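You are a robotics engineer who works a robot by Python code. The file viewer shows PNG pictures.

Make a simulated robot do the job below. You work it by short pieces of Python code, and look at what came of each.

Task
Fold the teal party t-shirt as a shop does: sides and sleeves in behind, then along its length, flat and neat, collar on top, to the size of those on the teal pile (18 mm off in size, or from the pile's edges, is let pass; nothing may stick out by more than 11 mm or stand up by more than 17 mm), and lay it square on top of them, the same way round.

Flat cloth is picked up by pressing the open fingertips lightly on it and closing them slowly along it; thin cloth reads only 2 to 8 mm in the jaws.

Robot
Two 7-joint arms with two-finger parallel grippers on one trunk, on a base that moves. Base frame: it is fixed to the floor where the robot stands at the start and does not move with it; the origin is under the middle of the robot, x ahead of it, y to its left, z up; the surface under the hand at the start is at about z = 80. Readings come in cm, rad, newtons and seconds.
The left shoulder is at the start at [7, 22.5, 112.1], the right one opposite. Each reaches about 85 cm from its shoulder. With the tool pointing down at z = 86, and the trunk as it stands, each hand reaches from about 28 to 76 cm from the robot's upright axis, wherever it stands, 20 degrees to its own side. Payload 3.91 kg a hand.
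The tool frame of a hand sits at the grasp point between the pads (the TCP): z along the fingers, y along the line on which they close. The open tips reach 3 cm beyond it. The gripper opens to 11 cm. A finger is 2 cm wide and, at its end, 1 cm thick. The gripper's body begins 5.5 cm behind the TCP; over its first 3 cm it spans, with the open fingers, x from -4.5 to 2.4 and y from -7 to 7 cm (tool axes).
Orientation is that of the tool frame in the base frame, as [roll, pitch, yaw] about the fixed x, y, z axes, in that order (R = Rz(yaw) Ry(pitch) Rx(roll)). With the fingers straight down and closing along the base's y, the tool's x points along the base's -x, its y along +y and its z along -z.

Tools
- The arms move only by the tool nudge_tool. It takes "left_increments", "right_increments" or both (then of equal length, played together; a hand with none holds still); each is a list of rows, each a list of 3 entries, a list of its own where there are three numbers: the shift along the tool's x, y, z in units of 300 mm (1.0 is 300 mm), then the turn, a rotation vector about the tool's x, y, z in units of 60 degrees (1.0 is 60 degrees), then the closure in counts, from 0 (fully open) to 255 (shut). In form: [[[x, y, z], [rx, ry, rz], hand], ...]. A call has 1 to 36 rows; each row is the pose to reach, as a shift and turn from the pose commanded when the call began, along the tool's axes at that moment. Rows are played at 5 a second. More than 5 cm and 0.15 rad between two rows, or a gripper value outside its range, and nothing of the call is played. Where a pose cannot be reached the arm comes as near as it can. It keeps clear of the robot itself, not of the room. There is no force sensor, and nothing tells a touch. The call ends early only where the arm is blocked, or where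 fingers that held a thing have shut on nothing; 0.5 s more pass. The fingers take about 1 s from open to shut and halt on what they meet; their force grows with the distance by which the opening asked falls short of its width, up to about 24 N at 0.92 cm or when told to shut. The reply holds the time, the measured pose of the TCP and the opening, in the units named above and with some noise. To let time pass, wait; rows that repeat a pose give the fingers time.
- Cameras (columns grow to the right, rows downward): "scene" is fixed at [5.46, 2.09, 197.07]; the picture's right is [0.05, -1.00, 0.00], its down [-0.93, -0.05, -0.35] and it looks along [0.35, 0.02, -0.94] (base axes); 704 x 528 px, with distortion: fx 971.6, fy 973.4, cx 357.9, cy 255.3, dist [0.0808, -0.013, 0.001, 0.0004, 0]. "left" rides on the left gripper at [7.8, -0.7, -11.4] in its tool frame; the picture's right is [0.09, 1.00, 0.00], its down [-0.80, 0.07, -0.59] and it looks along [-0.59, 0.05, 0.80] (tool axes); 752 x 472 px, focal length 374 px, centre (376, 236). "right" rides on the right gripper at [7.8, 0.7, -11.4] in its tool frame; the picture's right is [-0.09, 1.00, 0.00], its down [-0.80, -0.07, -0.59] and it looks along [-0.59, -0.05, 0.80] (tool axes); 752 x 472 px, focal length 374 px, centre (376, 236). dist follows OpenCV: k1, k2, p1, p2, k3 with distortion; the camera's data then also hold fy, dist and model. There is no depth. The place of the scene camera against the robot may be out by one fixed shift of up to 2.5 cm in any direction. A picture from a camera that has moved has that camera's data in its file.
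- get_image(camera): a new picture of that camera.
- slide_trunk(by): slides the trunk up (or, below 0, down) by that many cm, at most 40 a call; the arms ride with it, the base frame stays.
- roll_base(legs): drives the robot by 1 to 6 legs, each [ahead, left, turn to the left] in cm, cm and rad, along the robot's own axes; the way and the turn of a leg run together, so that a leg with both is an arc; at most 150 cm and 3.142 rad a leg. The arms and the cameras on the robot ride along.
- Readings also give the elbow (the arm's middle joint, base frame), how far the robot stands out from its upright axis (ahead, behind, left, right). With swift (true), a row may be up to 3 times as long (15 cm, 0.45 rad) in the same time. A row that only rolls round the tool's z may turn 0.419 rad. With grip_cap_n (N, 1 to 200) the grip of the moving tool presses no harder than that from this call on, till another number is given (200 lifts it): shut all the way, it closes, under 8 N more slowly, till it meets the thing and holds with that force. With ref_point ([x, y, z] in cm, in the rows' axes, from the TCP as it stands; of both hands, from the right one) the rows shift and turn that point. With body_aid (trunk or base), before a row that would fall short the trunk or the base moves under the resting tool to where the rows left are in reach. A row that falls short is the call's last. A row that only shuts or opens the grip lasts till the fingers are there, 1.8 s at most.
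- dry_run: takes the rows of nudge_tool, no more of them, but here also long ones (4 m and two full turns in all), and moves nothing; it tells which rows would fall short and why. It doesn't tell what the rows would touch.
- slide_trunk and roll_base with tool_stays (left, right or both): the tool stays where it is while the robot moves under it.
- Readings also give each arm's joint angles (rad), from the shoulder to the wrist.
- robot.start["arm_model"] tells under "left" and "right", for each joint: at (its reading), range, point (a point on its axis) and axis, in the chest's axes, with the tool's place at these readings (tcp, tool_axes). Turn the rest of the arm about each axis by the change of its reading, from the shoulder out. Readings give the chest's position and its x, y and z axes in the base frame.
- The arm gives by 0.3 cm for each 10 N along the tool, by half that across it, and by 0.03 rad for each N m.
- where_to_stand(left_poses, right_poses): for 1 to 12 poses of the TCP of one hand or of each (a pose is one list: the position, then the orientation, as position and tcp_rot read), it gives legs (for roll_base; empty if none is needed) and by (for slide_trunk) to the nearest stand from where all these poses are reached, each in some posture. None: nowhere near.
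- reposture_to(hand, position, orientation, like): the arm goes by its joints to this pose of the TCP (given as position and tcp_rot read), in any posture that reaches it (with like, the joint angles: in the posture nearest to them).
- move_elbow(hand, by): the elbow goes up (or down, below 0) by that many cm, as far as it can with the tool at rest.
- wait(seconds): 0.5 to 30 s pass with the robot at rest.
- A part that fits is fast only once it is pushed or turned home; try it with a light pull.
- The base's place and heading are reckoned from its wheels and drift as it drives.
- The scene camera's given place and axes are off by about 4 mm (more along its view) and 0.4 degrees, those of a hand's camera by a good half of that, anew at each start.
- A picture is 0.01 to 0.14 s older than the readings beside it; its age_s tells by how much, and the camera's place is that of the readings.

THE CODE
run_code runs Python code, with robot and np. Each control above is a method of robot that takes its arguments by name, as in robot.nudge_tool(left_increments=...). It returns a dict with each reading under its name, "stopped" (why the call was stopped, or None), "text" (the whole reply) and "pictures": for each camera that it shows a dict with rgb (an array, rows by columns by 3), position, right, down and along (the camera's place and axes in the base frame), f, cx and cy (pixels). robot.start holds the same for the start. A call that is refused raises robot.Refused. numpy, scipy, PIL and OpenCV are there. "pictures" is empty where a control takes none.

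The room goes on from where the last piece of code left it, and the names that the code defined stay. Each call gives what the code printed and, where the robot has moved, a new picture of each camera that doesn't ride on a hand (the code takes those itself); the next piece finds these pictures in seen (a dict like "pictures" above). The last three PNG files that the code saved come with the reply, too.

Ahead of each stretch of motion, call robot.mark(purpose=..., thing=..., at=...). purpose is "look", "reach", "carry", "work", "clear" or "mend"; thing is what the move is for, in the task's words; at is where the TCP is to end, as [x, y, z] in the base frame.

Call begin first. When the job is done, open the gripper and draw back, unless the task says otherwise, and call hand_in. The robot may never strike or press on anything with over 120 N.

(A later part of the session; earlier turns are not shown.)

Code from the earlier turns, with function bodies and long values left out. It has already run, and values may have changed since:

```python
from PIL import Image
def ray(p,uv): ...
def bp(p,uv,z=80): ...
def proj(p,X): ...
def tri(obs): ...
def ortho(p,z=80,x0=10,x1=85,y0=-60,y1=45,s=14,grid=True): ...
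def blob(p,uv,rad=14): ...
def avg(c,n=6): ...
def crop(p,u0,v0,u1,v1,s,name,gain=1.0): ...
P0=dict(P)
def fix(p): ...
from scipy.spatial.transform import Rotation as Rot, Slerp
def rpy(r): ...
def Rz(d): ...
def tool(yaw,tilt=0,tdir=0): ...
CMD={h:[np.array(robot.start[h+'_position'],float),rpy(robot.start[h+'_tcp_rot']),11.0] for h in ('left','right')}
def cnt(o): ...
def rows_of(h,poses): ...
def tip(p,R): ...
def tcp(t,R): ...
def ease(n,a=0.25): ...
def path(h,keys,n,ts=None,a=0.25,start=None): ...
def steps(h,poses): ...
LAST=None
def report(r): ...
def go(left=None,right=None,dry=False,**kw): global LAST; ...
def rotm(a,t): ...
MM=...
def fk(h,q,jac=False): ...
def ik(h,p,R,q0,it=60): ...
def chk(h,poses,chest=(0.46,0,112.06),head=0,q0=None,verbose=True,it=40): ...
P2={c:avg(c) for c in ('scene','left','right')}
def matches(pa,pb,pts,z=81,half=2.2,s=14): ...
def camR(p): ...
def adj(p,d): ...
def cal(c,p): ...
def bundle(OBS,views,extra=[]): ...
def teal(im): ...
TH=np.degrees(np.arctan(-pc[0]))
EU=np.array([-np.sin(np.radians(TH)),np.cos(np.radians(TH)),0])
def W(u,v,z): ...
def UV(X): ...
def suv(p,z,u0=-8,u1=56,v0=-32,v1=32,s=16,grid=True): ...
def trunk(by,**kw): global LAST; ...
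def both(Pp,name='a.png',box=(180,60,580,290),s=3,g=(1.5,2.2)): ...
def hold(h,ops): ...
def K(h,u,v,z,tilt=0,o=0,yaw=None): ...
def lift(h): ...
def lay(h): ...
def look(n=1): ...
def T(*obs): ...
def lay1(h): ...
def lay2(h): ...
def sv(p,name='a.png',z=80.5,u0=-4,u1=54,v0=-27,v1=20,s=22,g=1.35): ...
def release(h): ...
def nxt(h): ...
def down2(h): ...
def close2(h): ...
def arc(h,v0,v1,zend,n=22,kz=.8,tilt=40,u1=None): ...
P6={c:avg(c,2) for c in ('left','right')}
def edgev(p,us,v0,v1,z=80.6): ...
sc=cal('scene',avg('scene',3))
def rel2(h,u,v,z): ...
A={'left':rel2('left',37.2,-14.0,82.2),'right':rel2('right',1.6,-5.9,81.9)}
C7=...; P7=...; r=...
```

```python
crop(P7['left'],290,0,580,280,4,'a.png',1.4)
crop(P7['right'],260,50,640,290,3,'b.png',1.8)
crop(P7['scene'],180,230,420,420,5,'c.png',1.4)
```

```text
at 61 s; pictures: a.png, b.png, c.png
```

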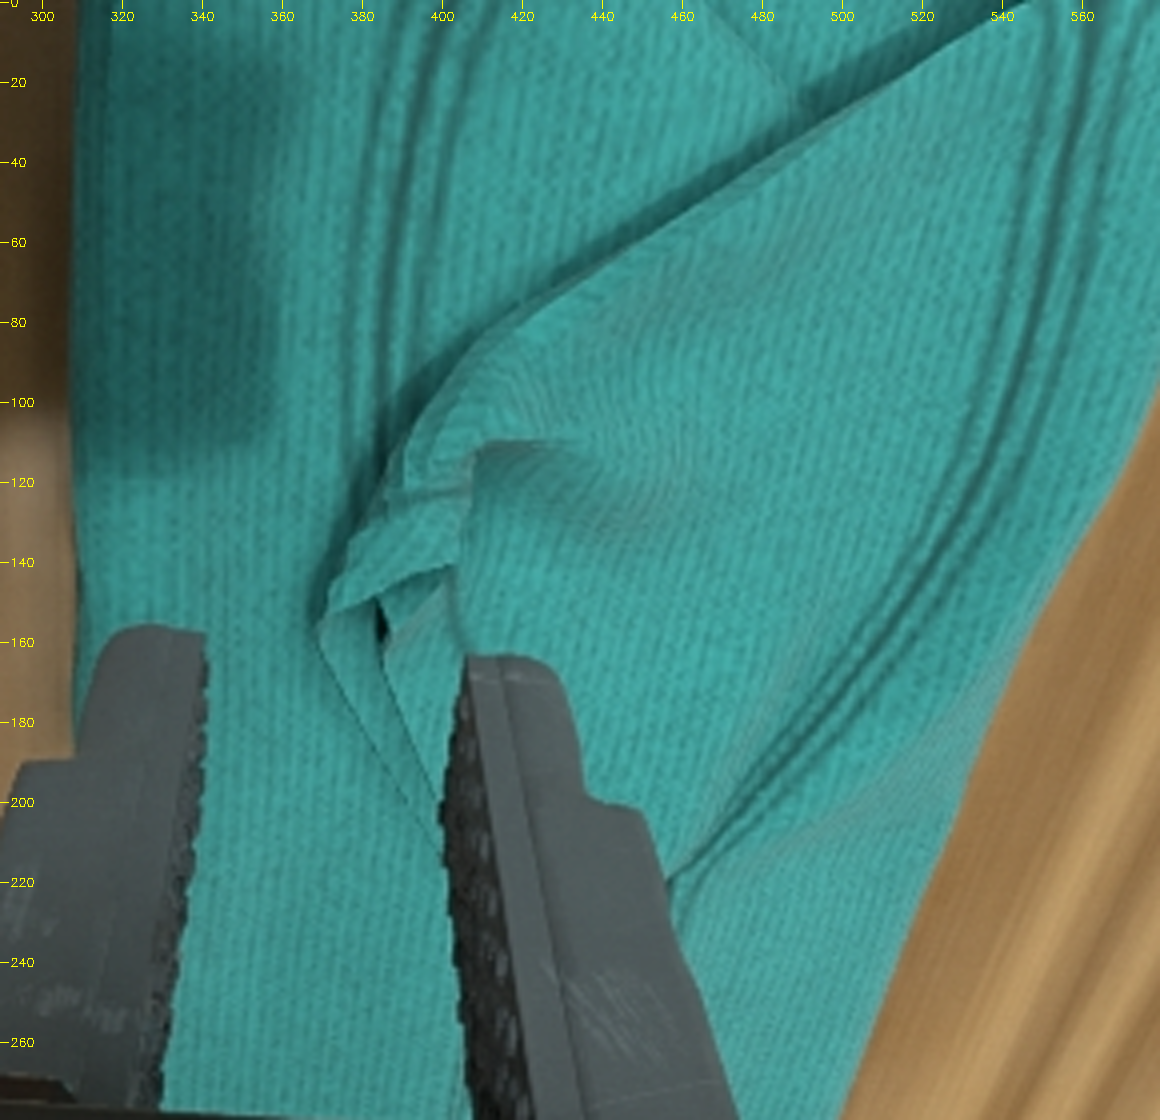

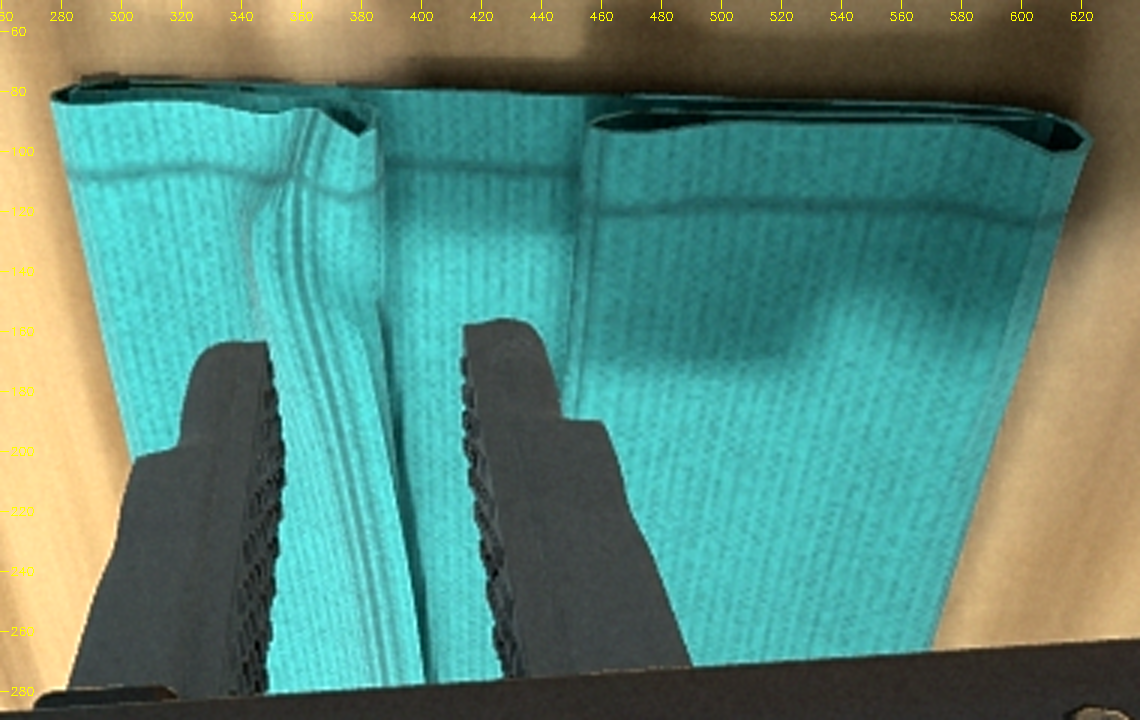

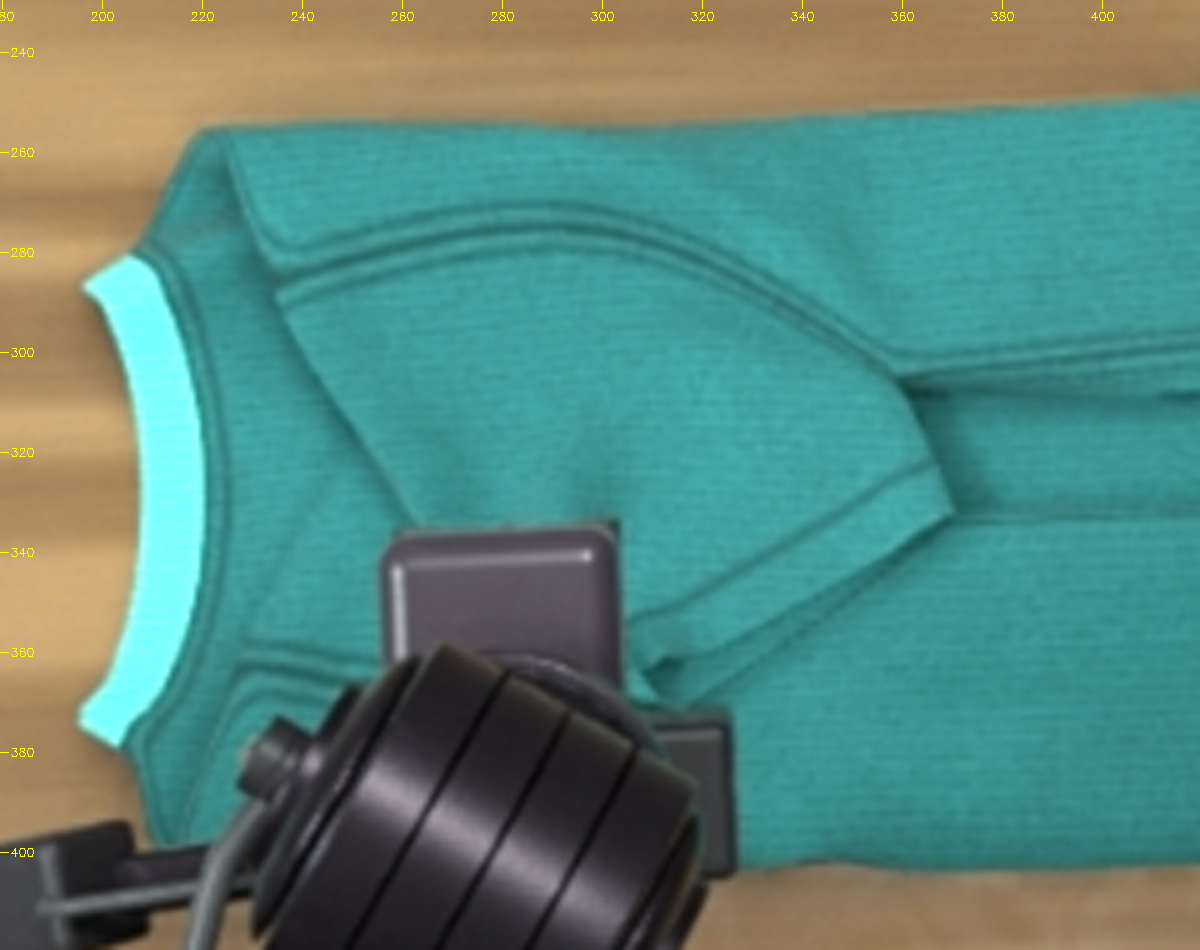

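```python
print(LAST['stands out'],LAST['chest position'],LAST['robot x, y, heading'])
def KU(h,u,v,z,tilt=0,o=0,lean=0):
    """fingers close along the shirt's length; tilt swings tips toward +u; lean swings tips toward +v"""
    R=tool(TH if h=='left' else 180+TH,tilt,90+TH); R=Rot.from_rotvec(EU*np.radians(-lean))*R
    return (tcp(W(u,v,z),R),R,o)
VV={'left':-18.1,'right':-3.7}
def foldkeys(h,te=-30): 
    v=VV[h];return [KU(h,1,v,84,10),KU(h,1,v,80,10),KU(h,5,v,90,5),KU(h,13,v,97,0),KU(h,24,v,99,0),KU(h,35,v,97,te/3),KU(h,43,v,90,te*2/3),KU(h,46,v,83,te),KU(h,48,v,88,te/2),KU(h,35,v,90,0),KU(h,25,v,85,25),KU(h,25,v,81,25)]
rng=np.random.default_rng(0)
def best(h,poses,chest,head=0,n=8):
    res=[]
    for i in range(n):
        q0=np.array(LAST[h+'_joint angles']) if i==0 else MM[h]['at'] if i==1 else rng.uniform(*MM[h]['rng'].T)*.7
        q,e,mg,_=ik(h,Rz(-head).apply(poses[0][0]-chest),Rz(-head)*poses[0][1],q0,100)
        if e>.1: continue
        o=chk(h,poses,chest,head,q,False,30);res.append((max(a for a,b,c in o),min(b for a,b,c in o),i,q.round(2).tolist(),[int(c) for a,b,c in o if b<.05]))
    return sorted(res,key=lambda r:(round(r[0],1),-r[1]))[:3]
for ch in [(0.5,0,130),(-7,0,130),(-7,0,120),(0.5,0,120)]:
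    for h in CMD: 
        print(ch,h)
        for b in best(h,foldkeys(h),np.array(ch)): print('    err %.2f margin %.2f'%b[:2],b[2:])
Image.fromarray(np.clip(P7['left']['rgb'][:340,:260]*1.8,0,255).astype(np.uint8)).resize((780,1020)).save('a.png')
for t in (0,20):
    ps={h:K(h,u,22,86.5,t) for h,u in (('left',-5.5),('right',-21.3))}
    print(robot.where_to_stand(left_poses=[[*ps['left'][0].tolist(),*ps['left'][1].as_euler('xyz').tolist()]],right_poses=[[*ps['right'][0].tolist(),*ps['right'][1].as_euler('xyz').tolist()]])['text'])
```

```text
[45.0, 26.0, 48.0, 57.0] [0.35, -0.08, 130.27] [0.02, -0.13, -0.002]
(0.5, 0, 130) left
(0.5, 0, 130) right
    err 8.22 margin 0.00 (0, [1.41, 0.8, -1.91, 1.44, -1.02, 0.1, -1.02], [2, 2, 2, 2, 2, 2])
    err 8.22 margin 0.00 (2, [1.22, 0.82, -1.61, 1.41, -1.16, -0.02, -1.12], [2, 2, 2, 2, 2, 2])
    err 8.22 margin 0.00 (3, [1.39, 0.8, -1.87, 1.44, -1.04, 0.08, -1.03], [2, 2, 2, 2, 2, 2])
(-7, 0, 130) left
(-7, 0, 130) right
    err 10.44 margin 0.00 (0, [1.43, 0.55, -1.98, 1.03, -1.02, 0.29, -1.12], [2, 2, 2, 2, 2, 2])
    err 10.44 margin 0.00 (2, [1.44, 0.55, -2.0, 1.04, -1.01, 0.31, -1.11], [2, 2, 2, 2, 2, 2])
    err 10.44 margin 0.00 (3, [1.43, 0.55, -1.98, 1.03, -1.02, 0.3, -1.12], [2, 2, 2, 2, 2, 2])
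(-7, 0, 120) left
(-7, 0, 120) right
    err 10.77 margin 0.00 (0, [1.71, 0.63, -2.09, 1.24, -1.1, 0.39, -1.0], [2, 2, 2, 2, 2, 2, 2])
    err 10.77 margin 0.00 (2, [1.71, 0.62, -2.09, 1.24, -1.09, 0.4, -1.0], [2, 2, 2, 2, 2, 2, 2])
    err 10.77 margin 0.00 (6, [1.66, 0.64, -2.0, 1.22, -1.16, 0.35, -1.05], [2, 2, 2, 2, 2, 2, 2])
(0.5, 0, 120) left
(0.5, 0, 120) right
    err 10.97 margin 0.00 (0, [1.72, 0.86, -2.02, 1.62, -1.12, 0.22, -0.9], [2, 2, 2, 2])
    err 10.97 margin 0.00 (2, [1.75, 0.85, -2.06, 1.63, -1.1, 0.24, -0.89], [2, 2, 2, 2])
    err 10.97 margin 0.00 (4, [1.74, 0.85, -2.05, 1.62, -1.11, 0.23, -0.89], [2, 2, 2, 2])
legs: [[22.5, -30.0, 0.0]]
by: -10.0
legs: [[22.5, -30.0, 0.0]]
by: 0.0
at 61 s; pictures: scene, a.png
```

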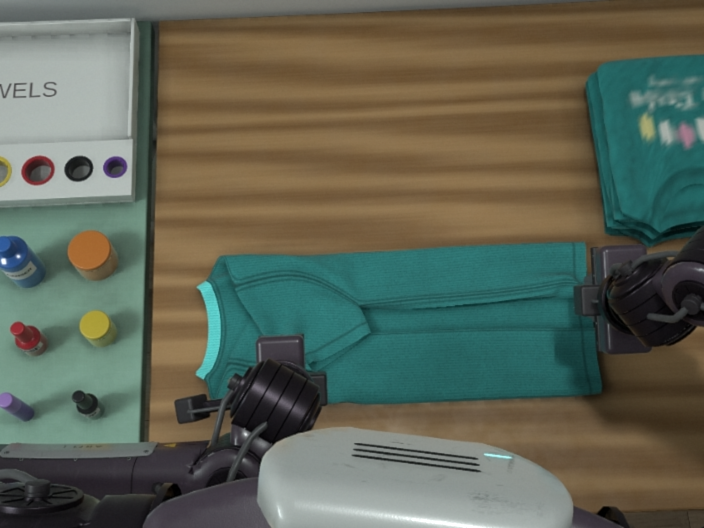

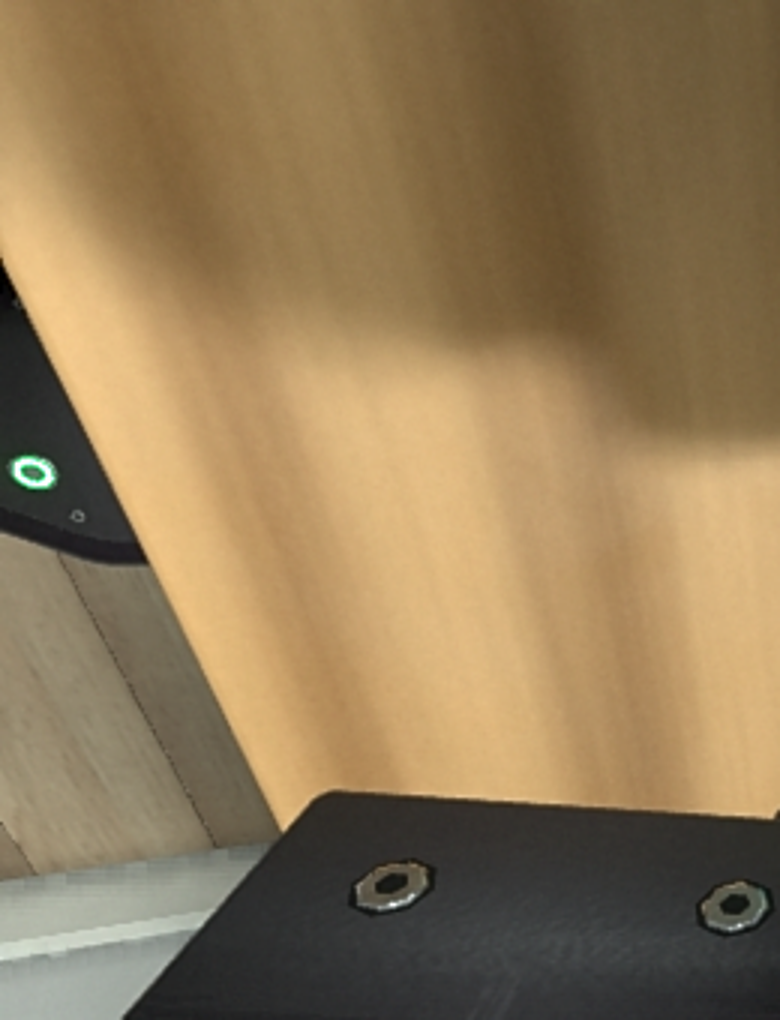

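```python
print('skirting foot',bp(C7['left'],[(0,291),(72,281)],0))
print('table front edge',UV(bp(C7['left'],[(0,85),(94,277)],80.05)),UV(bp(C7['right'],[(751,150),(690,260)],80.05)))
R0c=cal('right',P0['right']);print('table right edge',UV(bp(R0c,[(0,234),(90,322)],80.05)),bp(R0c,[(0,234),(90,322)],80.05))
print('table back edge',UV(bp(C7['scene'],[(170,20),(600,2)],80.05)))
for z in (15,20,25,30): print('base rim',z,bp(C7['left'],[(0,174),(25,184),(48,187)],z).round(1).tolist())
Image.fromarray(np.clip(np.vstack([np.hstack([P2['right']['rgb'],P0['right']['rgb']]),np.hstack([P7['right']['rgb'],P7['left']['rgb']])])*1.5,0,255).astype(np.uint8)).save('a.png')
```

```text
skirting foot [[-31.95 -70.37   0.  ]
 [-15.58 -68.89   0.  ]]
table front edge [[ 38.79 -34.21]
 [ 26.91 -34.15]] [[  3.26 -27.01]
 [ 10.43 -26.96]]
table right edge [[-39.38   6.06]
 [-38.79  22.02]] [[ 63.76 -62.99  80.05]
 [ 79.58 -60.82  80.05]]
table back edge [[53.08 35.3 ]
 [-7.46 34.99]]
base rim 15 [[-14.9, -27.0, 15.0], [-11.6, -29.3, 15.0], [-8.0, -30.0, 15.0]]
base rim 20 [[-12.6, -24.5, 20.0], [-9.5, -26.6, 20.0], [-6.2, -27.2, 20.0]]
base rim 25 [[-10.4, -21.9, 25.0], [-7.5, -23.9, 25.0], [-4.3, -24.5, 25.0]]
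base rim 30 [[-8.1, -19.3, 30.0], [-5.4, -21.2, 30.0], [-2.4, -21.8, 30.0]]
at 61 s; pictures: a.png
```

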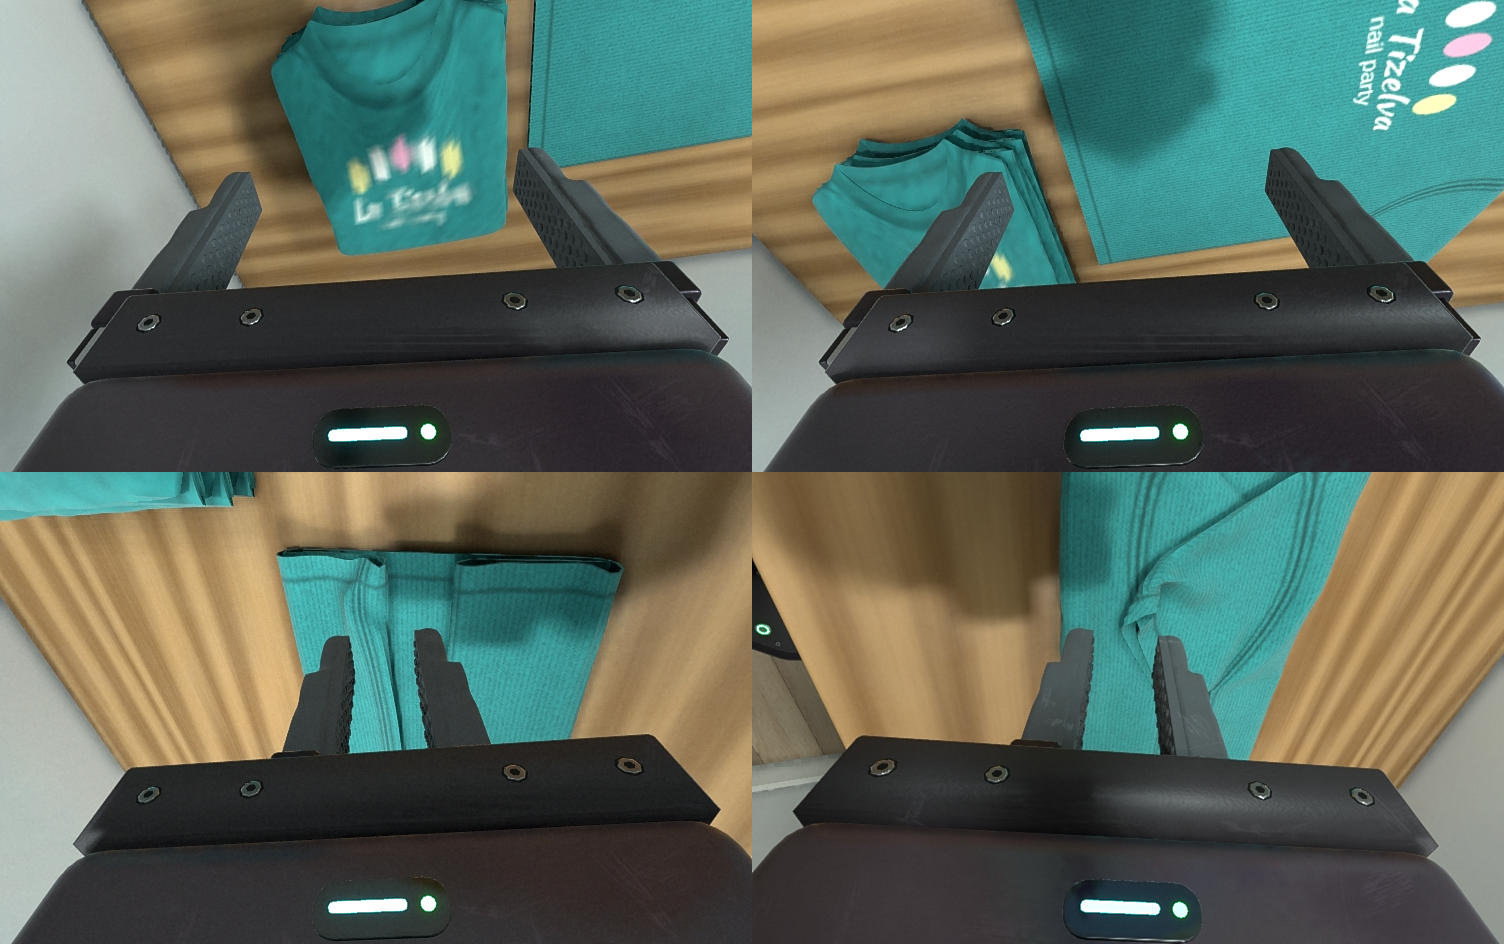

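```python
def run(h,poses,chest,head,q0,it=40):
    q=np.array(q0,float);E=[];Mg=[];el=[]
    for p,R,*_ in poses:
        q,err,mg,pts=ik(h,Rz(-head).apply(np.array(p)-chest),Rz(-head)*R,q,it);E.append(err);Mg.append((mg.min(),mg.argmin()+1));el.append(Rz(head).apply(pts[3])+chest)
    return max(E),min(Mg),q,np.array(el)
def cur(h): return np.array(LAST[h+'_joint angles'])
for by,hd in [(-8,0),(-12,0),(-15,0),(-8,-10),(-4,-20),(-8,-20)]:
  for bx in (0,):
    ch=np.array([.4+bx,by,130.3])
    for h in CMD:
        v=VV[h];st=[(CMD[h][0]+[0,by,0],CMD[h][1])]
        ps=st+[(KU(h,12,v,90)[0],tool(-40 if h=='left' else 140)),KU(h,1,v,84,10),KU(h,1,v,80,10),KU(h,5,v,89,5),KU(h,12,v,95,0)]
        e,mg,q,el=run(h,ps[1:],ch,hd,cur(h),60);print('hem',by,hd,h,'err %.2f'%e,'margin %.2f j%d'%mg,q,el[:,1].round(0))
for by,hd in [(10,0),(14,0),(18,0),(8,15)]:
    ch=np.array([-1,by,130.3])
    for h,q0 in (('left',[1.2,.3,-1.6,1.8,-.5,-.8,1.5]),('right',[1.3,.5,-1.7,1.4,-1,0,-1])):
        v=VV[h];ps=[KU(h,36,v,95),KU(h,43,v,89,-15),KU(h,46,v,83,-30),KU(h,49,v,88,-20)]
        e,mg,q,el=run(h,ps,ch,hd,q0,60);print('end',by,hd,h,'err %.2f'%e,'margin %.2f j%d'%mg,q,el[:,1].round(0))
```

```text
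hem -8 0 left err 1.57 margin 0.00 j6 [ 0.14 -0.04 -0.87  1.92  0.19 -2.01  0.8 ] [13.  1.  1.  6. 12.]
hem -8 0 right err 0.00 margin 0.28 j5 [ 1.81  0.23 -2.11  1.55 -1.09  0.25 -0.35] [-36. -46. -46. -43. -36.]
hem -12 0 left err 2.92 margin 0.00 j6 [ 0.02  0.04 -0.75  2.04  0.1  -2.01  0.78] [12.  1.  1.  5. 10.]
hem -12 0 right err 0.00 margin 0.26 j5 [ 1.8   0.11 -2.1   1.47 -1.09  0.28 -0.3 ] [-37. -48. -47. -44. -36.]
hem -15 0 left err 3.19 margin 0.00 j6 [-0.02  0.1  -0.7   2.11  0.14 -2.01  0.7 ] [10.  1.  0.  5.  9.]
hem -15 0 right err 0.00 margin 0.24 j5 [ 1.79  0.02 -2.09  1.39 -1.1   0.3  -0.28] [-37. -49. -48. -45. -36.]
hem -8 -10 left err 3.01 margin 0.00 j6 [ 0.01  0.07 -0.71  2.07  0.14 -2.01  0.89] [14.  3.  2.  7. 13.]
hem -8 -10 right err 0.00 margin 0.23 j5 [ 1.77 -0.03 -2.08  1.34 -1.11  0.31 -0.45] [-35. -44. -43. -41. -34.]
hem -4 -20 left err 2.51 margin 0.00 j6 [ 0.01  0.09 -0.67  2.09  0.18 -2.01  0.98] [16.  4.  4.  9. 16.]
hem -4 -20 right err 0.00 margin 0.21 j5 [ 1.76 -0.18 -2.09  1.19 -1.11  0.38 -0.61] [-31. -39. -37. -37. -31.]
hem -8 -20 left err 2.43 margin 0.00 j6 [-0.08  0.16 -0.6   2.2   0.18 -2.01  0.91] [15.  3.  3.  8. 14.]
hem -8 -20 right err 0.00 margin 0.11 j2 [ 1.76 -0.3  -2.1   1.11 -1.11  0.42 -0.56] [-32. -41. -39. -38. -31.]
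end 10 0 left err 4.62 margin 0.00 j5 [ 0.95  1.09 -1.47  2.19 -1.02 -0.31  2.57] [42. 52. 58. 58.]
end 10 0 right err 2.12 margin 0.00 j2 [ 0.61 -0.4  -0.96  0.95  0.22 -1.82 -2.51] [-14.   1.   1.   1.]
end 14 0 left err 5.05 margin 0.00 j5 [ 0.96  0.95 -1.48  2.16 -1.06 -0.38  2.67] [41. 53. 60. 60.]
end 14 0 right err 4.45 margin 0.00 j2 [ 1.4  -0.4  -1.91  0.8  -1.47 -0.08 -0.44] [-13.   2.   5.   5.]
end 18 0 left err 5.21 margin 0.00 j5 [ 0.97  0.8  -1.49  2.12 -1.1  -0.43  2.77] [41. 53. 61. 61.]
end 18 0 right err 2.64 margin 0.00 j2 [ 1.45 -0.4  -2.05  0.83 -1.47  0.07 -0.42] [-13.   2.   9.   9.]
end 8 15 left err 1.99 margin 0.00 j5 [ 1.22  0.78 -1.69  2.   -1.03 -0.18  2.51] [39. 51. 55. 56.]
end 8 15 right err 2.97 margin 0.00 j2 [ 1.45 -0.4  -2.11  0.67 -1.47  0.2  -0.32] [-15.   0.   7.   8.]
at 61 s; pictures: none, as the robot has not moved
```

```python
import time
def sols(h,pose,chest,head=0,n=10):
    out=[]
    seeds=[cur(h),MM[h]['at'],[1.3,.4,-1.8,1.5,-1,0,0],[1.3,.4,-1.8,1.5,-1,0,2],[1.3,.4,-1.8,1.5,-1,0,-2],[.6,.3,-1.2,1.5,0,-1.2,0],[.6,.3,-1.2,1.5,0,-1.2,2],[.6,.3,-1.2,1.5,0,-1.2,-2]]
    for q0 in seeds[:n]:
        q,e,mg,pts=ik(h,Rz(-head).apply(pose[0]-chest),Rz(-head)*pose[1],q0,90)
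        if e<.1 and not any(np.abs(q-o[0]).max()<.25 for o in out): out.append((q,mg.min(),mg.argmin()+1,Rz(head).apply(pts[3])+chest))
    return sorted(out,key=lambda o:-o[1])
def show(tag,h,pose,chest,head=0):
    s=sols(h,pose,np.array(chest,float),head)
    print(tag,h[0],chest,head,' | '.join('m%.2f j%d %s e%s'%(o[1],o[2],np.round(o[0],1).tolist(),o[3].round(0).tolist()) for o in s[:2]) or 'none')
t0=time.time()
for ch in [(0,-10,130),(0,-14,130),(0,-10,138),(0,-14,138)]:
    show('hem','left',KU('left',1,-18.1,80,10),ch);show('lift','left',KU('left',12,-18.1,95,0),ch);show('hem','right',KU('right',1,-3.7,80,10),ch)
for ch in [(0,14,130),(0,20,130),(0,14,138),(0,20,138)]:
    for h in CMD:
        show('top',h,KU(h,36,VV[h],95,0),ch);show('end',h,KU(h,46,VV[h],83,-20),ch)
print(time.time()-t0)
```

```text
hem l (0, -10, 130) 0 m0.06 j2 [0.3, -0.3, -0.9, 1.1, -0.2, -1.7, 1.3] e[17.0, 1.0, 104.0] | m0.05 j2 [0.3, -0.3, -1.0, 1.1, 0.4, -1.7, 0.8] e[17.0, 1.0, 104.0]
lift l (0, -10, 130) 0 m0.26 j7 [1.9, -0.0, -2.1, 1.9, -0.9, 0.2, -2.7] e[35.0, 10.0, 140.0]
hem r (0, -10, 130) 0 m0.49 j5 [1.3, 0.5, -1.9, 1.3, -1.0, 0.0, -0.9] e[32.0, -46.0, 122.0] | m0.25 j2 [0.3, -0.2, -0.1, 1.4, 0.8, -1.7, 2.4] e[16.0, -28.0, 102.0]
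hem l (0, -14, 130) 0 m0.18 j2 [0.3, -0.2, -1.1, 1.2, 0.4, -1.8, 0.7] e[16.0, 0.0, 103.0] | m0.17 j2 [0.3, -0.2, -0.9, 1.3, -0.2, -1.8, 1.2] e[15.0, 0.0, 102.0]
lift l (0, -14, 130) 0 m0.21 j7 [2.0, 0.1, -2.1, 2.0, -0.9, 0.2, -2.8] e[35.0, 10.0, 140.0]
hem r (0, -14, 130) 0 m0.49 j5 [1.3, 0.4, -1.9, 1.3, -1.0, 0.0, -0.8] e[33.0, -48.0, 122.0] | m0.22 j2 [0.3, -0.2, 0.1, 1.3, -0.9, -1.6, -2.4] e[17.0, -31.0, 102.0]
hem l (0, -10, 138) 0 m0.01 j2 [0.4, -0.4, -0.9, 0.7, -0.4, -1.4, 1.4] e[19.0, -0.0, 114.0] | m0.01 j2 [0.4, -0.4, -1.0, 0.8, -0.0, -1.5, 1.1] e[17.0, -1.0, 113.0]
lift l (0, -10, 138) 0 m0.14 j6 [0.0, -0.0, -0.8, 1.8, 0.0, -1.9, 0.8] e[9.0, 10.0, 108.0] | m0.13 j7 [1.7, -0.0, -2.1, 1.7, -1.0, 0.0, -2.9] e[36.0, 10.0, 140.0]
hem r (0, -10, 138) 0 m0.57 j5 [1.1, 0.4, -1.8, 1.0, -0.9, -0.0, -1.1] e[31.0, -43.0, 125.0] | m0.41 j5 [0.4, 0.1, -0.2, 1.0, -1.1, -1.2, -2.1] e[20.0, -36.0, 111.0]
hem l (0, -14, 138) 0 m0.15 j2 [0.3, -0.3, -0.9, 1.0, -0.4, -1.5, 1.4] e[17.0, -1.0, 111.0] | m0.12 j2 [0.5, -0.3, -1.0, 0.8, -0.9, -1.4, 1.9] e[21.0, -2.0, 114.0]
lift l (0, -14, 138) 0 m0.13 j6 [-0.0, 0.0, -0.7, 1.9, 0.0, -1.9, 0.8] e[8.0, 8.0, 108.0] | m0.11 j6 [0.1, 0.1, -0.9, 1.9, 0.5, -1.9, 0.5] e[11.0, 11.0, 108.0]
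hem r (0, -14, 138) 0 m0.56 j5 [1.1, 0.3, -1.8, 1.0, -0.9, -0.0, -1.0] e[32.0, -44.0, 125.0] | m0.45 j5 [0.4, 0.1, -0.3, 1.0, -1.0, -1.1, -2.0] e[21.0, -39.0, 112.0]
top l (0, 14, 130) 0 m0.33 j7 [1.9, -0.0, -2.1, 1.9, -1.0, 0.2, -2.7] e[35.0, 34.0, 140.0]
end l (0, 14, 130) 0 m0.40 j7 [0.9, 0.8, -1.5, 2.0, -1.0, -0.5, 2.6] e[23.0, 57.0, 116.0] | m0.34 j5 [0.6, 0.8, -1.2, 2.0, -1.1, -0.6, 2.5] e[19.0, 56.0, 111.0]
top r (0, 14, 130) 0 m0.38 j5 [1.8, 0.2, -2.1, 1.6, -1.1, 0.2, -0.3] e[36.0, -13.0, 137.0]
end r (0, 14, 130) 0 m0.13 j2 [0.5, -0.3, -0.8, 1.0, -0.3, -1.8, -2.2] e[22.0, 1.0, 106.0] | m0.10 j2 [0.5, -0.3, -0.7, 1.0, -0.6, -1.8, -1.9] e[22.0, 2.0, 107.0]
top l (0, 20, 130) 0 m0.16 j2 [2.0, -0.2, -2.1, 1.8, -0.9, 0.3, -2.6] e[33.0, 34.0, 141.0]
end l (0, 20, 130) 0 m0.32 j7 [0.8, 0.6, -1.5, 2.0, -1.0, -0.6, 2.7] e[25.0, 58.0, 113.0] | m0.24 j2 [-0.4, -0.2, -0.5, 2.0, 0.7, -1.5, -0.2] e[-3.0, 37.0, 102.0]
top r (0, 20, 130) 0 m0.35 j5 [1.8, 0.4, -2.1, 1.7, -1.1, 0.2, -0.4] e[34.0, -12.0, 136.0]
end r (0, 20, 130) 0 m0.14 j6 [0.4, -0.2, -0.7, 1.2, -0.5, -1.9, -2.1] e[20.0, 3.0, 104.0] | m0.00 j5 [1.3, -0.3, -2.0, 0.9, -1.5, -0.1, -0.5] e[34.0, 7.0, 122.0]
top l (0, 14, 138) 0 m0.20 j7 [1.7, -0.1, -2.1, 1.8, -1.0, -0.0, -2.8] e[36.0, 33.0, 140.0] | m0.13 j6 [0.0, 0.0, -0.8, 1.9, 0.0, -1.9, 0.9] e[8.0, 35.0, 108.0]
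end l (0, 14, 138) 0 m0.63 j7 [0.7, 0.8, -1.6, 1.8, -0.7, -0.5, 2.4] e[22.0, 56.0, 121.0] | m0.63 j5 [0.5, 0.8, -1.3, 1.8, -0.8, -0.5, 2.3] e[19.0, 56.0, 118.0]
top r (0, 14, 138) 0 m0.38 j5 [1.6, 0.2, -2.1, 1.5, -1.1, 0.1, -0.4] e[36.0, -12.0, 138.0] | m0.16 j6 [0.2, -0.2, -0.3, 1.6, -0.4, -1.9, -2.5] e[14.0, -2.0, 110.0]
end r (0, 14, 138) 0 m0.06 j2 [0.6, -0.3, -0.9, 0.6, -0.5, -1.5, -1.9] e[24.0, 3.0, 116.0]
top l (0, 20, 138) 0 m0.15 j6 [0.1, -0.1, -0.9, 1.7, -0.0, -1.9, 1.0] e[11.0, 37.0, 109.0] | m0.14 j2 [1.7, -0.3, -2.2, 1.6, -0.9, 0.1, -2.7] e[35.0, 33.0, 141.0]
end l (0, 20, 138) 0 m0.61 j7 [0.7, 0.6, -1.5, 1.7, -0.8, -0.6, 2.4] e[23.0, 57.0, 118.0] | m0.47 j5 [0.2, 0.5, -0.9, 1.7, -1.0, -0.8, 2.0] e[13.0, 54.0, 111.0]
top r (0, 20, 138) 0 m0.39 j5 [1.6, 0.4, -2.1, 1.6, -1.1, 0.0, -0.5] e[35.0, -12.0, 138.0] | m0.13 j6 [0.2, -0.2, -0.1, 1.7, -0.5, -1.9, -2.6] e[13.0, 3.0, 109.0]
end r (0, 20, 138) 0 m0.26 j2 [0.5, -0.1, -0.8, 1.0, -0.4, -1.6, -2.1] e[21.0, 3.0, 113.0] | m0.23 j2 [0.5, -0.2, -0.8, 0.9, -0.8, -1.6, -1.7] e[23.0, 4.0, 114.0]
8.37111759185791
at 61 s; pictures: none, as the robot has not moved
```

```python
def sh(k,d): return (k[0]-np.array(d,float),k[1],k[2])
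def trial(by,te,ue,dz=0,bx=0,hmax=104):
    A={}
    for h in CMD:
        v=VV[h];d=(bx,by,dz)
        ks=[KU(h,1,v,88,5,3),KU(h,1,v,80,10,3),KU(h,1,v,92,0),KU(h,2,v,hmax,0),KU(h,(ue+2)/2,v,95,te/2),KU(h,ue,v,83,te),KU(h,ue+3,v,88,te/2),KU(h,3,v,87,20),KU(h,3,v,81,25)]
        ks=[sh(k,d) for k in ks]
        a=path(h,ks[:1],8,a=.05);st=a[-1]
        for k in ks[1:]: a+=path(h,[k],3,start=a[-1],a=.05)
        A[h]=a
    r=robot.dry_run(left_increments=rows_of('left',A['left']),right_increments=rows_of('right',A['right']));print((by,te,ue,dz,bx),r['text'],'\n')
for by in (-10,-14,-18):
    trial(by,-20,26)
trial(-14,-20,26,6);trial(-14,0,26,0);trial(-14,-20,26,0,-6)
```

```text
(-10, -20, 26, 0, 0) left hand would fall short: row 1, 2, 3, 4, 5, 6, 7, 8, 9, 10, 11, 12, 13, 14, 15, 16, 17, 18, 19, 20, 21, 22, 23, 24, 25, 26, 27, 28, 29, 30, 31, 32 (row 1: the arm would meet the robot's body; short by 0.5 cm and 0.035 rad; no clear posture reaches the last pose from here; it does with the base 0.0 cm ahead and -10.0 to the left; it does with the tool turned by [-0.524, -0.052, 0.0] rad about the base axes; with body_aid the robot looks for a place from which the rows are in reach)
right hand would fall short: row 22, 23, 24, 25, 26 (row 22: the arm would meet the robot's body; short by 2.9 cm and 0.035 rad; another posture of the arm reaches the last pose; with body_aid the robot looks for a place from which the rows are in reach) 

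(-14, -20, 26, 0, 0) left hand would fall short: row 1, 2, 3, 4, 5, 6, 7, 8, 9, 10, 11, 12, 13, 14, 15, 16, 17, 18, 19, 20, 21, 22, 23, 24, 25, 26, 27, 28, 29, 30, 31, 32 (row 1: the arm would meet the robot's body; short by 0.4 cm and 0.035 rad; no clear posture reaches the last pose from here; it does with the base 0.0 cm ahead and -10.0 to the left; it does with the tool turned by [-0.524, -0.052, 0.0] rad about the base axes; with body_aid the robot looks for a place from which the rows are in reach)
right hand would fall short: row 22, 23, 24, 25, 26, 27 (row 22: the arm would meet the robot's body; short by 6.1 cm and 0.07 rad; another posture of the arm reaches the last pose; with body_aid the robot looks for a place from which the rows are in reach) 

(-18, -20, 26, 0, 0) left hand would fall short: row 2, 3, 4, 5, 6, 7, 8, 9, 10, 11, 12, 13, 14, 15, 16, 17, 18, 19, 20, 21, 22, 23, 24, 25, 26, 27, 28, 29, 30, 31, 32 (row 2: the arm would meet the robot's body; short by 2.7 cm and 0.227 rad; the last pose is in reach with the trunk moved by -55.0 cm; with body_aid the robot looks for a place from which the rows are in reach)
right hand would fall short: row 21, 22, 23, 24, 25, 26, 27 (row 21: the arm would meet the robot's body; short by 3.8 cm and 0.052 rad; another posture of the arm reaches the last pose; with body_aid the robot looks for a place from which the rows are in reach) 

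(-14, -20, 26, 6, 0) left hand would fall short: row 2, 3, 4, 5, 6, 7, 8, 9, 10, 11, 12, 13, 14, 15, 16, 17, 18, 19, 20, 21, 22, 23, 24, 26, 27, 29, 30, 31, 32 (row 2: the arm would meet the robot's body; short by 3.1 cm and 0.209 rad; no clear posture reaches the last pose from here; it does with the base 7.1 cm ahead and -7.1 to the left; it does with the tool turned by [-0.524, -0.052, 0.0] rad about the base axes; with body_aid the robot looks for a place from which the rows are in reach)
right hand would fall short: row 21, 22, 23, 24, 25, 26, 27 (row 21: the arm would meet the robot's body; short by 0.9 cm and 0.017 rad; another posture of the arm reaches the last pose; with body_aid the robot looks for a place from which the rows are in reach) 

(-14, 0, 26, 0, 0) left hand would fall short: row 1, 2, 3, 4, 5, 6, 7, 8, 9, 10, 11, 12, 13, 14, 15, 16, 17, 18, 19, 20, 21, 22, 23, 24, 25, 26, 27, 28, 29, 30, 31, 32 (row 1: the arm would meet the robot's body; short by 0.4 cm and 0.035 rad; no clear posture reaches the last pose from here; it does with the base 0.0 cm ahead and -10.0 to the left; it does with the tool turned by [-0.524, -0.052, 0.0] rad about the base axes; with body_aid the robot looks for a place from which the rows are in reach)
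right hand would fall short: row 23, 24, 25, 26 (row 23: the arm would meet the robot's body; short by 3.3 cm and 0.0 rad; another posture of the arm reaches the last pose; with body_aid the robot looks for a place from which the rows are in reach) 

(-14, -20, 26, 0, -6) left hand would fall short: row 2, 3, 4, 5, 6, 7, 8, 9, 10, 11, 12, 13, 14, 15, 16, 17, 18, 19, 20, 21, 22, 23, 24, 25, 26, 27, 28, 29, 30, 31, 32 (row 2: the arm would meet the robot's body; short by 3.4 cm and 0.227 rad; no clear posture reaches the last pose from here; it does with the base 0.0 cm ahead and -10.0 to the left; it does with the tool turned by [-0.524, -0.052, 0.0] rad about the base axes; with body_aid the robot looks for a place from which the rows are in reach)
right hand would fall short: row 21, 22, 23, 24, 25, 26, 27 (row 21: the arm would meet the robot's body; short by 3.8 cm and 0.052 rad; another posture of the arm reaches the last pose; with body_aid the robot looks for a place from which the rows are in reach)
at 61 s; pictures: scene
```

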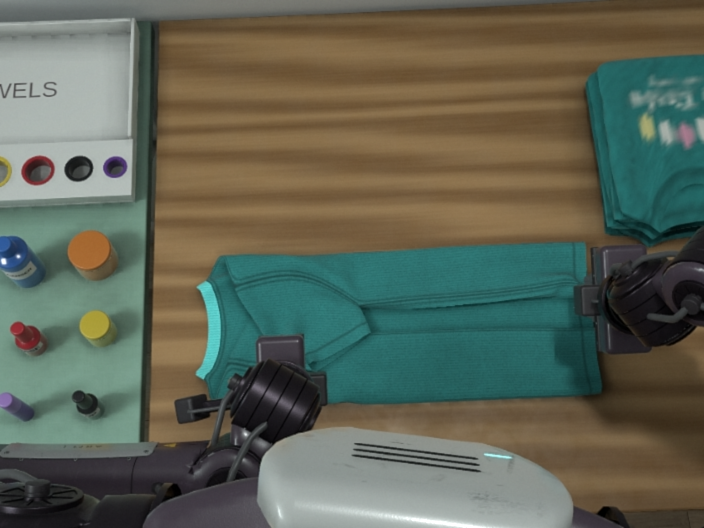

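```python
def trial(bx,by,dz,ride,te=-20,ue=30,hmax=102):
    A={}
    for h in CMD:
        v=VV[h];d=np.array((bx,by,dz));d2=d+EU*ride
        ks=[sh(k,d) for k in [KU(h,1,v,88,5,3),KU(h,1,v,80,10,3),KU(h,1,v,92,0),KU(h,0,v,hmax,0)]]+[sh(k,d2) for k in [KU(h,ue-7,v,92,te/2),KU(h,ue,v,83,te),KU(h,ue+3,v,88,te/2)]]
        first=(np.array([44,12,98.]),tool(-75),3) if h=='left' else (np.array([50,-22,96.]),tool(120),3)
        a=path(h,[first],4,a=.05);a+=path(h,ks[:1],8,start=a[-1],a=.05)
        for k in ks[1:]: a+=path(h,[k],3,start=a[-1],a=.05)
        A[h]=a
    r=robot.dry_run(left_increments=rows_of('left',A['left']),right_increments=rows_of('right',A['right']));print((bx,by,dz,ride,te,ue),r['text'],'\n')
for a in [(0,-24,0,26),(-6,-24,0,26),(-6,-20,-6,26),(-6,-24,-6,26),(-10,-24,-10,26),(-10,-20,-10,26),(-10,-16,-10,26)]: trial(*a)
```

```text
(0, -24, 0, 26, -20, 30) left hand would fall short: row 4, 5, 6, 7, 8, 9, 10, 11, 12, 13, 14, 15, 16, 17, 18, 19, 20, 21, 22, 23, 24, 25, 26, 27, 29, 30 (row 4: joint 6 at its end (1 is at the shoulder); short by 3.2 cm and 0.087 rad; another posture of the arm reaches the last pose; with body_aid the robot looks for a place from which the rows are in reach)
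right hand would fall short: row 26, 27, 28 (row 26: the arm would meet the other arm; short by 1.9 cm and 0.035 rad; another posture of the arm reaches the last pose; with body_aid the robot looks for a place from which the rows are in reach) 

(-6, -24, 0, 26, -20, 30) left hand would fall short: row 4, 5, 6, 7, 8, 9, 10, 11, 12, 13, 14, 15, 16, 17, 18, 19, 20, 21, 22, 23, 24, 25, 26, 27, 28, 29, 30 (row 4: joint 6 at its end (1 is at the shoulder); short by 3.2 cm and 0.087 rad; another posture of the arm reaches the last pose; with body_aid the robot looks for a place from which the rows are in reach)
right hand would fall short: row 26, 27, 28, 29, 30 (row 26: the arm would meet the robot's body; short by 2.3 cm and 0.035 rad; no clear posture reaches the last pose from here; it does with the base 10.0 cm ahead and 0.0 to the left; it does with the tool turned by [0.262, 0.017, 0.0] rad about the base axes; with body_aid the robot looks for a place from which the rows are in reach) 

(-6, -20, -6, 26, -20, 30) left hand would fall short: row 4, 5, 6, 7, 8, 9, 10, 11, 12, 13, 14, 15, 16, 17, 18, 19, 20, 21, 22, 23, 24, 25, 26, 27, 28, 29, 30 (row 4: joint 6 at its end (1 is at the shoulder); short by 3.2 cm and 0.087 rad; another posture of the arm reaches the last pose; with body_aid the robot looks for a place from which the rows are in reach)
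right hand would fall short: row 27 (row 27: the arm would meet the robot's body; short by 1.6 cm and 0.017 rad; another posture of the arm reaches the last pose; with body_aid the robot looks for a place from which the rows are in reach) 

(-6, -24, -6, 26, -20, 30) left hand would fall short: row 4, 5, 6, 7, 8, 9, 10, 11, 12, 13, 14, 15, 16, 17, 18, 19, 20, 21, 22, 23, 24, 25, 26, 27, 28, 29, 30 (row 4: joint 6 at its end (1 is at the shoulder); short by 3.2 cm and 0.087 rad; another posture of the arm reaches the last pose; with body_aid the robot looks for a place from which the rows are in reach)
right hand would fall short: row 26, 27, 28, 29, 30 (row 26: the arm would meet the robot's body; short by 1.0 cm and 0.017 rad; no clear posture reaches the last pose from here; it does with the base 10.0 cm ahead and 0.0 to the left; it does with the tool turned by [0.262, 0.017, 0.0] rad about the base axes; with body_aid the robot looks for a place from which the rows are in reach) 

(-10, -24, -10, 26, -20, 30) left hand would fall short: row 4, 5, 6, 7, 8, 9, 10, 11, 12, 13, 14, 15, 16, 17, 18, 19, 20, 21, 22, 23, 24, 25, 26, 27, 28, 29, 30 (row 4: joint 6 at its end (1 is at the shoulder); short by 3.2 cm and 0.087 rad; another posture of the arm reaches the last pose; with body_aid the robot looks for a place from which the rows are in reach)
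right hand would fall short: row 25, 26, 27, 28, 29, 30 (row 25: the arm would meet the robot's body; short by 0.4 cm and 0.0 rad; no clear posture reaches the last pose from here; it does with the base 10.0 cm ahead and 0.0 to the left; it does with the tool turned by [0.262, 0.017, 0.0] rad about the base axes; with body_aid the robot looks for a place from which the rows are in reach) 

(-10, -20, -10, 26, -20, 30) left hand would fall short: row 4, 5, 6, 7, 8, 9, 10, 11, 12, 13, 14, 15, 16, 17, 18, 19, 20, 21, 22, 23, 24, 25, 26, 27, 28, 29, 30 (row 4: joint 6 at its end (1 is at the shoulder); short by 3.2 cm and 0.087 rad; another posture of the arm reaches the last pose; with body_aid the robot looks for a place from which the rows are in reach)
right hand would fall short: row 26, 27, 28, 29, 30 (row 26: the arm would meet the robot's body; short by 0.6 cm and 0.017 rad; the last pose is in reach with the trunk moved by 5.0 cm; with body_aid the robot looks for a place from which the rows are in reach) 

(-10, -16, -10, 26, -20, 30) left hand would fall short: row 4, 5, 6, 7, 8, 9, 10, 11, 12, 13, 14, 15, 16, 17, 18, 19, 20, 21, 22, 23, 24, 25, 26, 27, 28, 29, 30 (row 4: joint 6 at its end (1 is at the shoulder); short by 3.2 cm and 0.087 rad; another posture of the arm reaches the last pose; with body_aid the robot looks for a place from which the rows are in reach)
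right hand would fall short: row 27 (row 27: the arm would meet the robot's body; short by 0.8 cm and 0.017 rad; another posture of the arm reaches the last pose; with body_aid the robot looks for a place from which the rows are in reach)
at 61 s; pictures: scene
```

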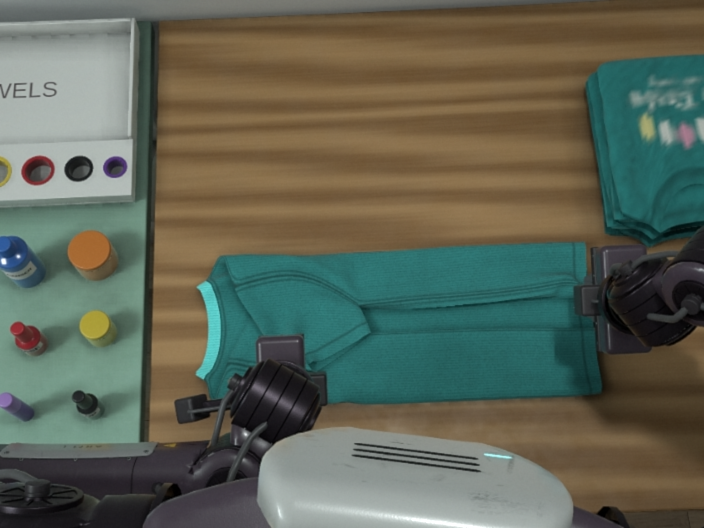

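```python
CEN0=np.array([24.6,-10.55])
def turnpose(h,t,z,o,mat,yaw0,cen1=(26.0,2.0),ang=-88.7):
    c=CEN0+(np.array(cen1)-CEN0)*t;a=np.radians(ang*t)
    du,dv=np.array(mat)-CEN0
    # turning about +z takes +v toward +u
    u=c[0]+du*np.cos(a)+dv*np.sin(a);v=c[1]-du*np.sin(a)+dv*np.cos(a)
    R=tool(yaw0+TH+ang*t);return (tcp(W(u,v,z),R),R,o)
def turnrows(h,mat,yaw0,o,z,n=18,**kw):
    pre=turnpose(h,0,z+4,o,mat,yaw0,**kw)
    a=path(h,[pre],8,a=.2);a+=path(h,[turnpose(h,0,z,o,mat,yaw0,**kw)],3,start=a[-1])
    return a+[turnpose(h,t,z,o,mat,yaw0,**kw) for t in ease(n,.2)]
for yl,yr in [(-90,90),(-60,120),(-45,135)]:
    A={'left':turnrows('left',(35,-9.5),yl,7,80.6),'right':turnrows('right',(9,-10.7),yr,9,80.5)}
    print(yl,yr,A['left'][-1][0],A['right'][-1][0]);go(A['left'],A['right'],dry=True)
for ch in [(0.4,0,130.3),(0.4,0,124)]:
    for t in (0,.5,1):
        show('turn %.1f'%t,'left',turnpose('left',t,80.6,7,(35,-9.5),-90),ch);show('turn','right',turnpose('right',t,80.6,7,(9,-10.7),90),ch)
```

```text
-90 90 [63.66  1.88 83.6 ] [37.71 -0.1  83.5 ]
left max step [1.86 0.1 ]
right max step [1.72 0.1 ]
every row is in reach
-60 120 [63.66  1.88 83.6 ] [37.71 -0.1  83.5 ]
left max step [1.86 0.1 ]
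right max step [1.72 0.1 ]
every row is in reach
-45 135 [63.66  1.88 83.6 ] [37.71 -0.1  83.5 ]
left max step [1.86 0.13]
right max step [1.72 0.13]
left hand would fall short: row 7, 8 (row 7: the arm would meet the robot's body; short by 1.5 cm and 0.105 rad; another posture of the arm reaches the last pose; with body_aid the robot looks for a place from which the rows are in reach)
turn 0.0 l (0.4, 0, 130.3) 0 m0.41 j5 [1.4, 0.4, -2.0, 1.6, -1.1, -0.2, 1.3] e[34.0, 33.0, 124.0] | m0.31 j6 [-0.1, -0.0, -0.3, 1.7, -0.3, -1.7, -0.9] e[7.0, 21.0, 100.0]
turn r (0.4, 0, 130.3) 0 m0.40 j5 [1.3, 0.6, -2.0, 1.7, -1.1, -0.2, 0.9] e[31.0, -39.0, 124.0] | m0.31 j6 [-0.1, 0.0, -0.2, 1.8, 0.2, -1.7, -1.7] e[7.0, -23.0, 100.0]
turn 0.5 l (0.4, 0, 130.3) 0 m0.40 j5 [1.4, 0.2, -2.0, 1.0, -1.1, 0.1, 0.2] e[36.0, 25.0, 124.0] | m0.29 j2 [0.4, -0.1, -0.2, 1.2, -0.2, -1.6, -1.7] e[20.0, 19.0, 104.0]
turn r (0.4, 0, 130.3) 0 m0.38 j5 [1.3, 0.6, -2.0, 1.8, -1.1, -0.3, 1.9] e[32.0, -37.0, 123.0] | m0.32 j6 [-0.2, 0.1, -0.3, 1.9, -0.1, -1.7, -0.5] e[3.0, -24.0, 101.0]
turn 1.0 l (0.4, 0, 130.3) 0 none
turn r (0.4, 0, 130.3) 0 m0.32 j6 [0.0, 0.0, -0.7, 1.7, 0.2, -1.7, 0.3] e[9.0, -22.0, 100.0] | m0.31 j6 [-0.0, -0.0, -0.5, 1.7, -0.3, -1.7, 0.7] e[8.0, -20.0, 100.0]
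turn 0.0 l (0.4, 0, 124) 0 m0.39 j5 [1.6, 0.4, -2.1, 1.8, -1.1, -0.1, 1.4] e[35.0, 34.0, 124.0] | m0.14 j6 [-0.0, 0.0, -0.4, 1.9, 0.0, -1.9, -1.1] e[8.0, 22.0, 94.0]
turn r (0.4, 0, 124) 0 m0.34 j5 [1.5, 0.7, -2.0, 1.8, -1.1, -0.1, 1.0] e[31.0, -40.0, 122.0] | m0.14 j6 [-0.0, -0.0, -0.2, 1.9, -0.0, -1.9, -1.5] e[8.0, -22.0, 94.0]
turn 0.5 l (0.4, 0, 124) 0 m0.38 j5 [1.6, 0.2, -2.1, 1.2, -1.1, 0.2, 0.4] e[37.0, 27.0, 123.0] | m0.24 j6 [0.4, -0.1, -0.3, 1.4, -0.0, -1.8, -1.9] e[20.0, 18.0, 97.0]
turn r (0.4, 0, 124) 0 m0.31 j5 [1.5, 0.6, -2.0, 1.9, -1.2, -0.2, 2.0] e[33.0, -38.0, 122.0] | m0.14 j6 [-0.1, 0.1, -0.4, 2.0, 0.2, -1.9, -0.6] e[5.0, -25.0, 94.0]
turn 1.0 l (0.4, 0, 124) 0 m0.18 j2 [0.9, -0.2, -0.2, 0.5, -0.5, -1.5, -2.3] e[31.0, 15.0, 108.0] | m0.00 j7 [1.0, -0.4, -0.1, 0.4, 0.7, -1.4, 3.0] e[31.0, 11.0, 110.0]
turn r (0.4, 0, 124) 0 m0.14 j6 [0.0, -0.0, -0.6, 1.8, -0.0, -1.9, 0.5] e[9.0, -21.0, 94.0] | m0.13 j6 [0.1, 0.0, -0.8, 1.8, 0.3, -1.9, 0.3] e[11.0, -23.0, 94.0]
at 61 s; pictures: scene
```

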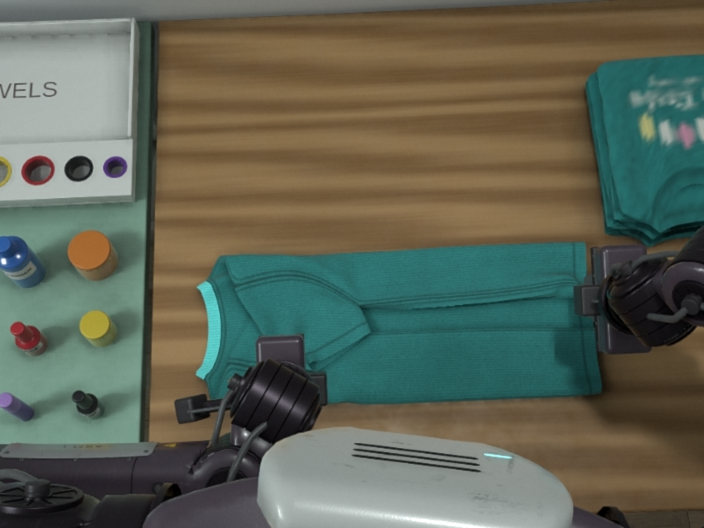

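```python
TK=dict(cen1=(27.0,0.5),ang=-89.1)
ML,MR=(34.5,-9.5),(9,-10.7)
pl=path('left',[turnpose('left',0,85,7,ML,-90,**TK)],8);pr=path('right',[turnpose('right',0,84.8,10,MR,90,**TK)],8)
r=go(pl,pr,dry=True)
if 'every row' in r['text']:
    robot.mark(purpose='reach',thing='teal party t-shirt: press on the strip to turn it',at=turnpose('left',0,80.5,7,ML,-90,**TK)[0].tolist())
    go(pl,pr);trunk(-3)
    go(path('left',[turnpose('left',0,80.55,7,ML,-90,**TK)],4),path('right',[turnpose('right',0,80.3,10,MR,90,**TK)],4))
    P8=look()
```

```text
left max step [1.84 0.06]
right max step [1.34 0.06]
every row is in reach
t 64.5 stopped None
left [40.78  8.94 88.07] err [-0.14 -0.03  0.07] rot err [-0.09 -0.22 -0.21] open 7.08 q [0.206, 0.239, -0.817, 1.778, 1.084, -1.923, -1.735] elbow [14.4, 28.2, 101.7]
right [ 42.17 -16.51  87.9 ] err [-0.1   0.02  0.1 ] rot err [-0.    0.02 -0.  ] open 10.01 q [1.237, 0.73, -1.676, 1.763, -1.288, -0.307, 0.902] elbow [29.3, -41.0, 122.3]
[]
chest [  0.47  -0.08 130.27] [0.42, -0.06, 127.25]
t 65.6 stopped None
left [40.78  9.01 85.11] err [-0.14  0.04  0.11] rot err [-0.09 -0.22 -0.21] open 7.08 q [0.218, 0.246, -0.831, 1.775, 1.112, -1.932, -1.751] elbow [14.7, 28.4, 98.81]
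right [ 42.15 -16.5   84.94] err [-0.12  0.03  0.14] rot err [ 0.01 -0.09 -0.  ] open 10.01 q [1.243, 0.73, -1.681, 1.765, -1.288, -0.305, 0.904] elbow [29.3, -41.0, 119.4]
t 67.3 stopped None
left [40.81  8.97 83.73] err [-0.11  0.    0.18] rot err [-0.21 -0.23  0.19] open 6.05 q [0.187, 0.211, -0.799, 1.737, 1.119, -1.883, -1.782] elbow [13.9, 27.4, 98.4]
right [ 42.18 -16.53  83.47] err [-0.09 -0.    0.17] rot err [ 0.01 -0.09 -0.  ] open 9.98 q [1.216, 0.717, -1.691, 1.73, -1.255, -0.321, 0.878] elbow [29.3, -40.7, 118.8]
[]
at 68 s; pictures: scene, s.png, h.png
```

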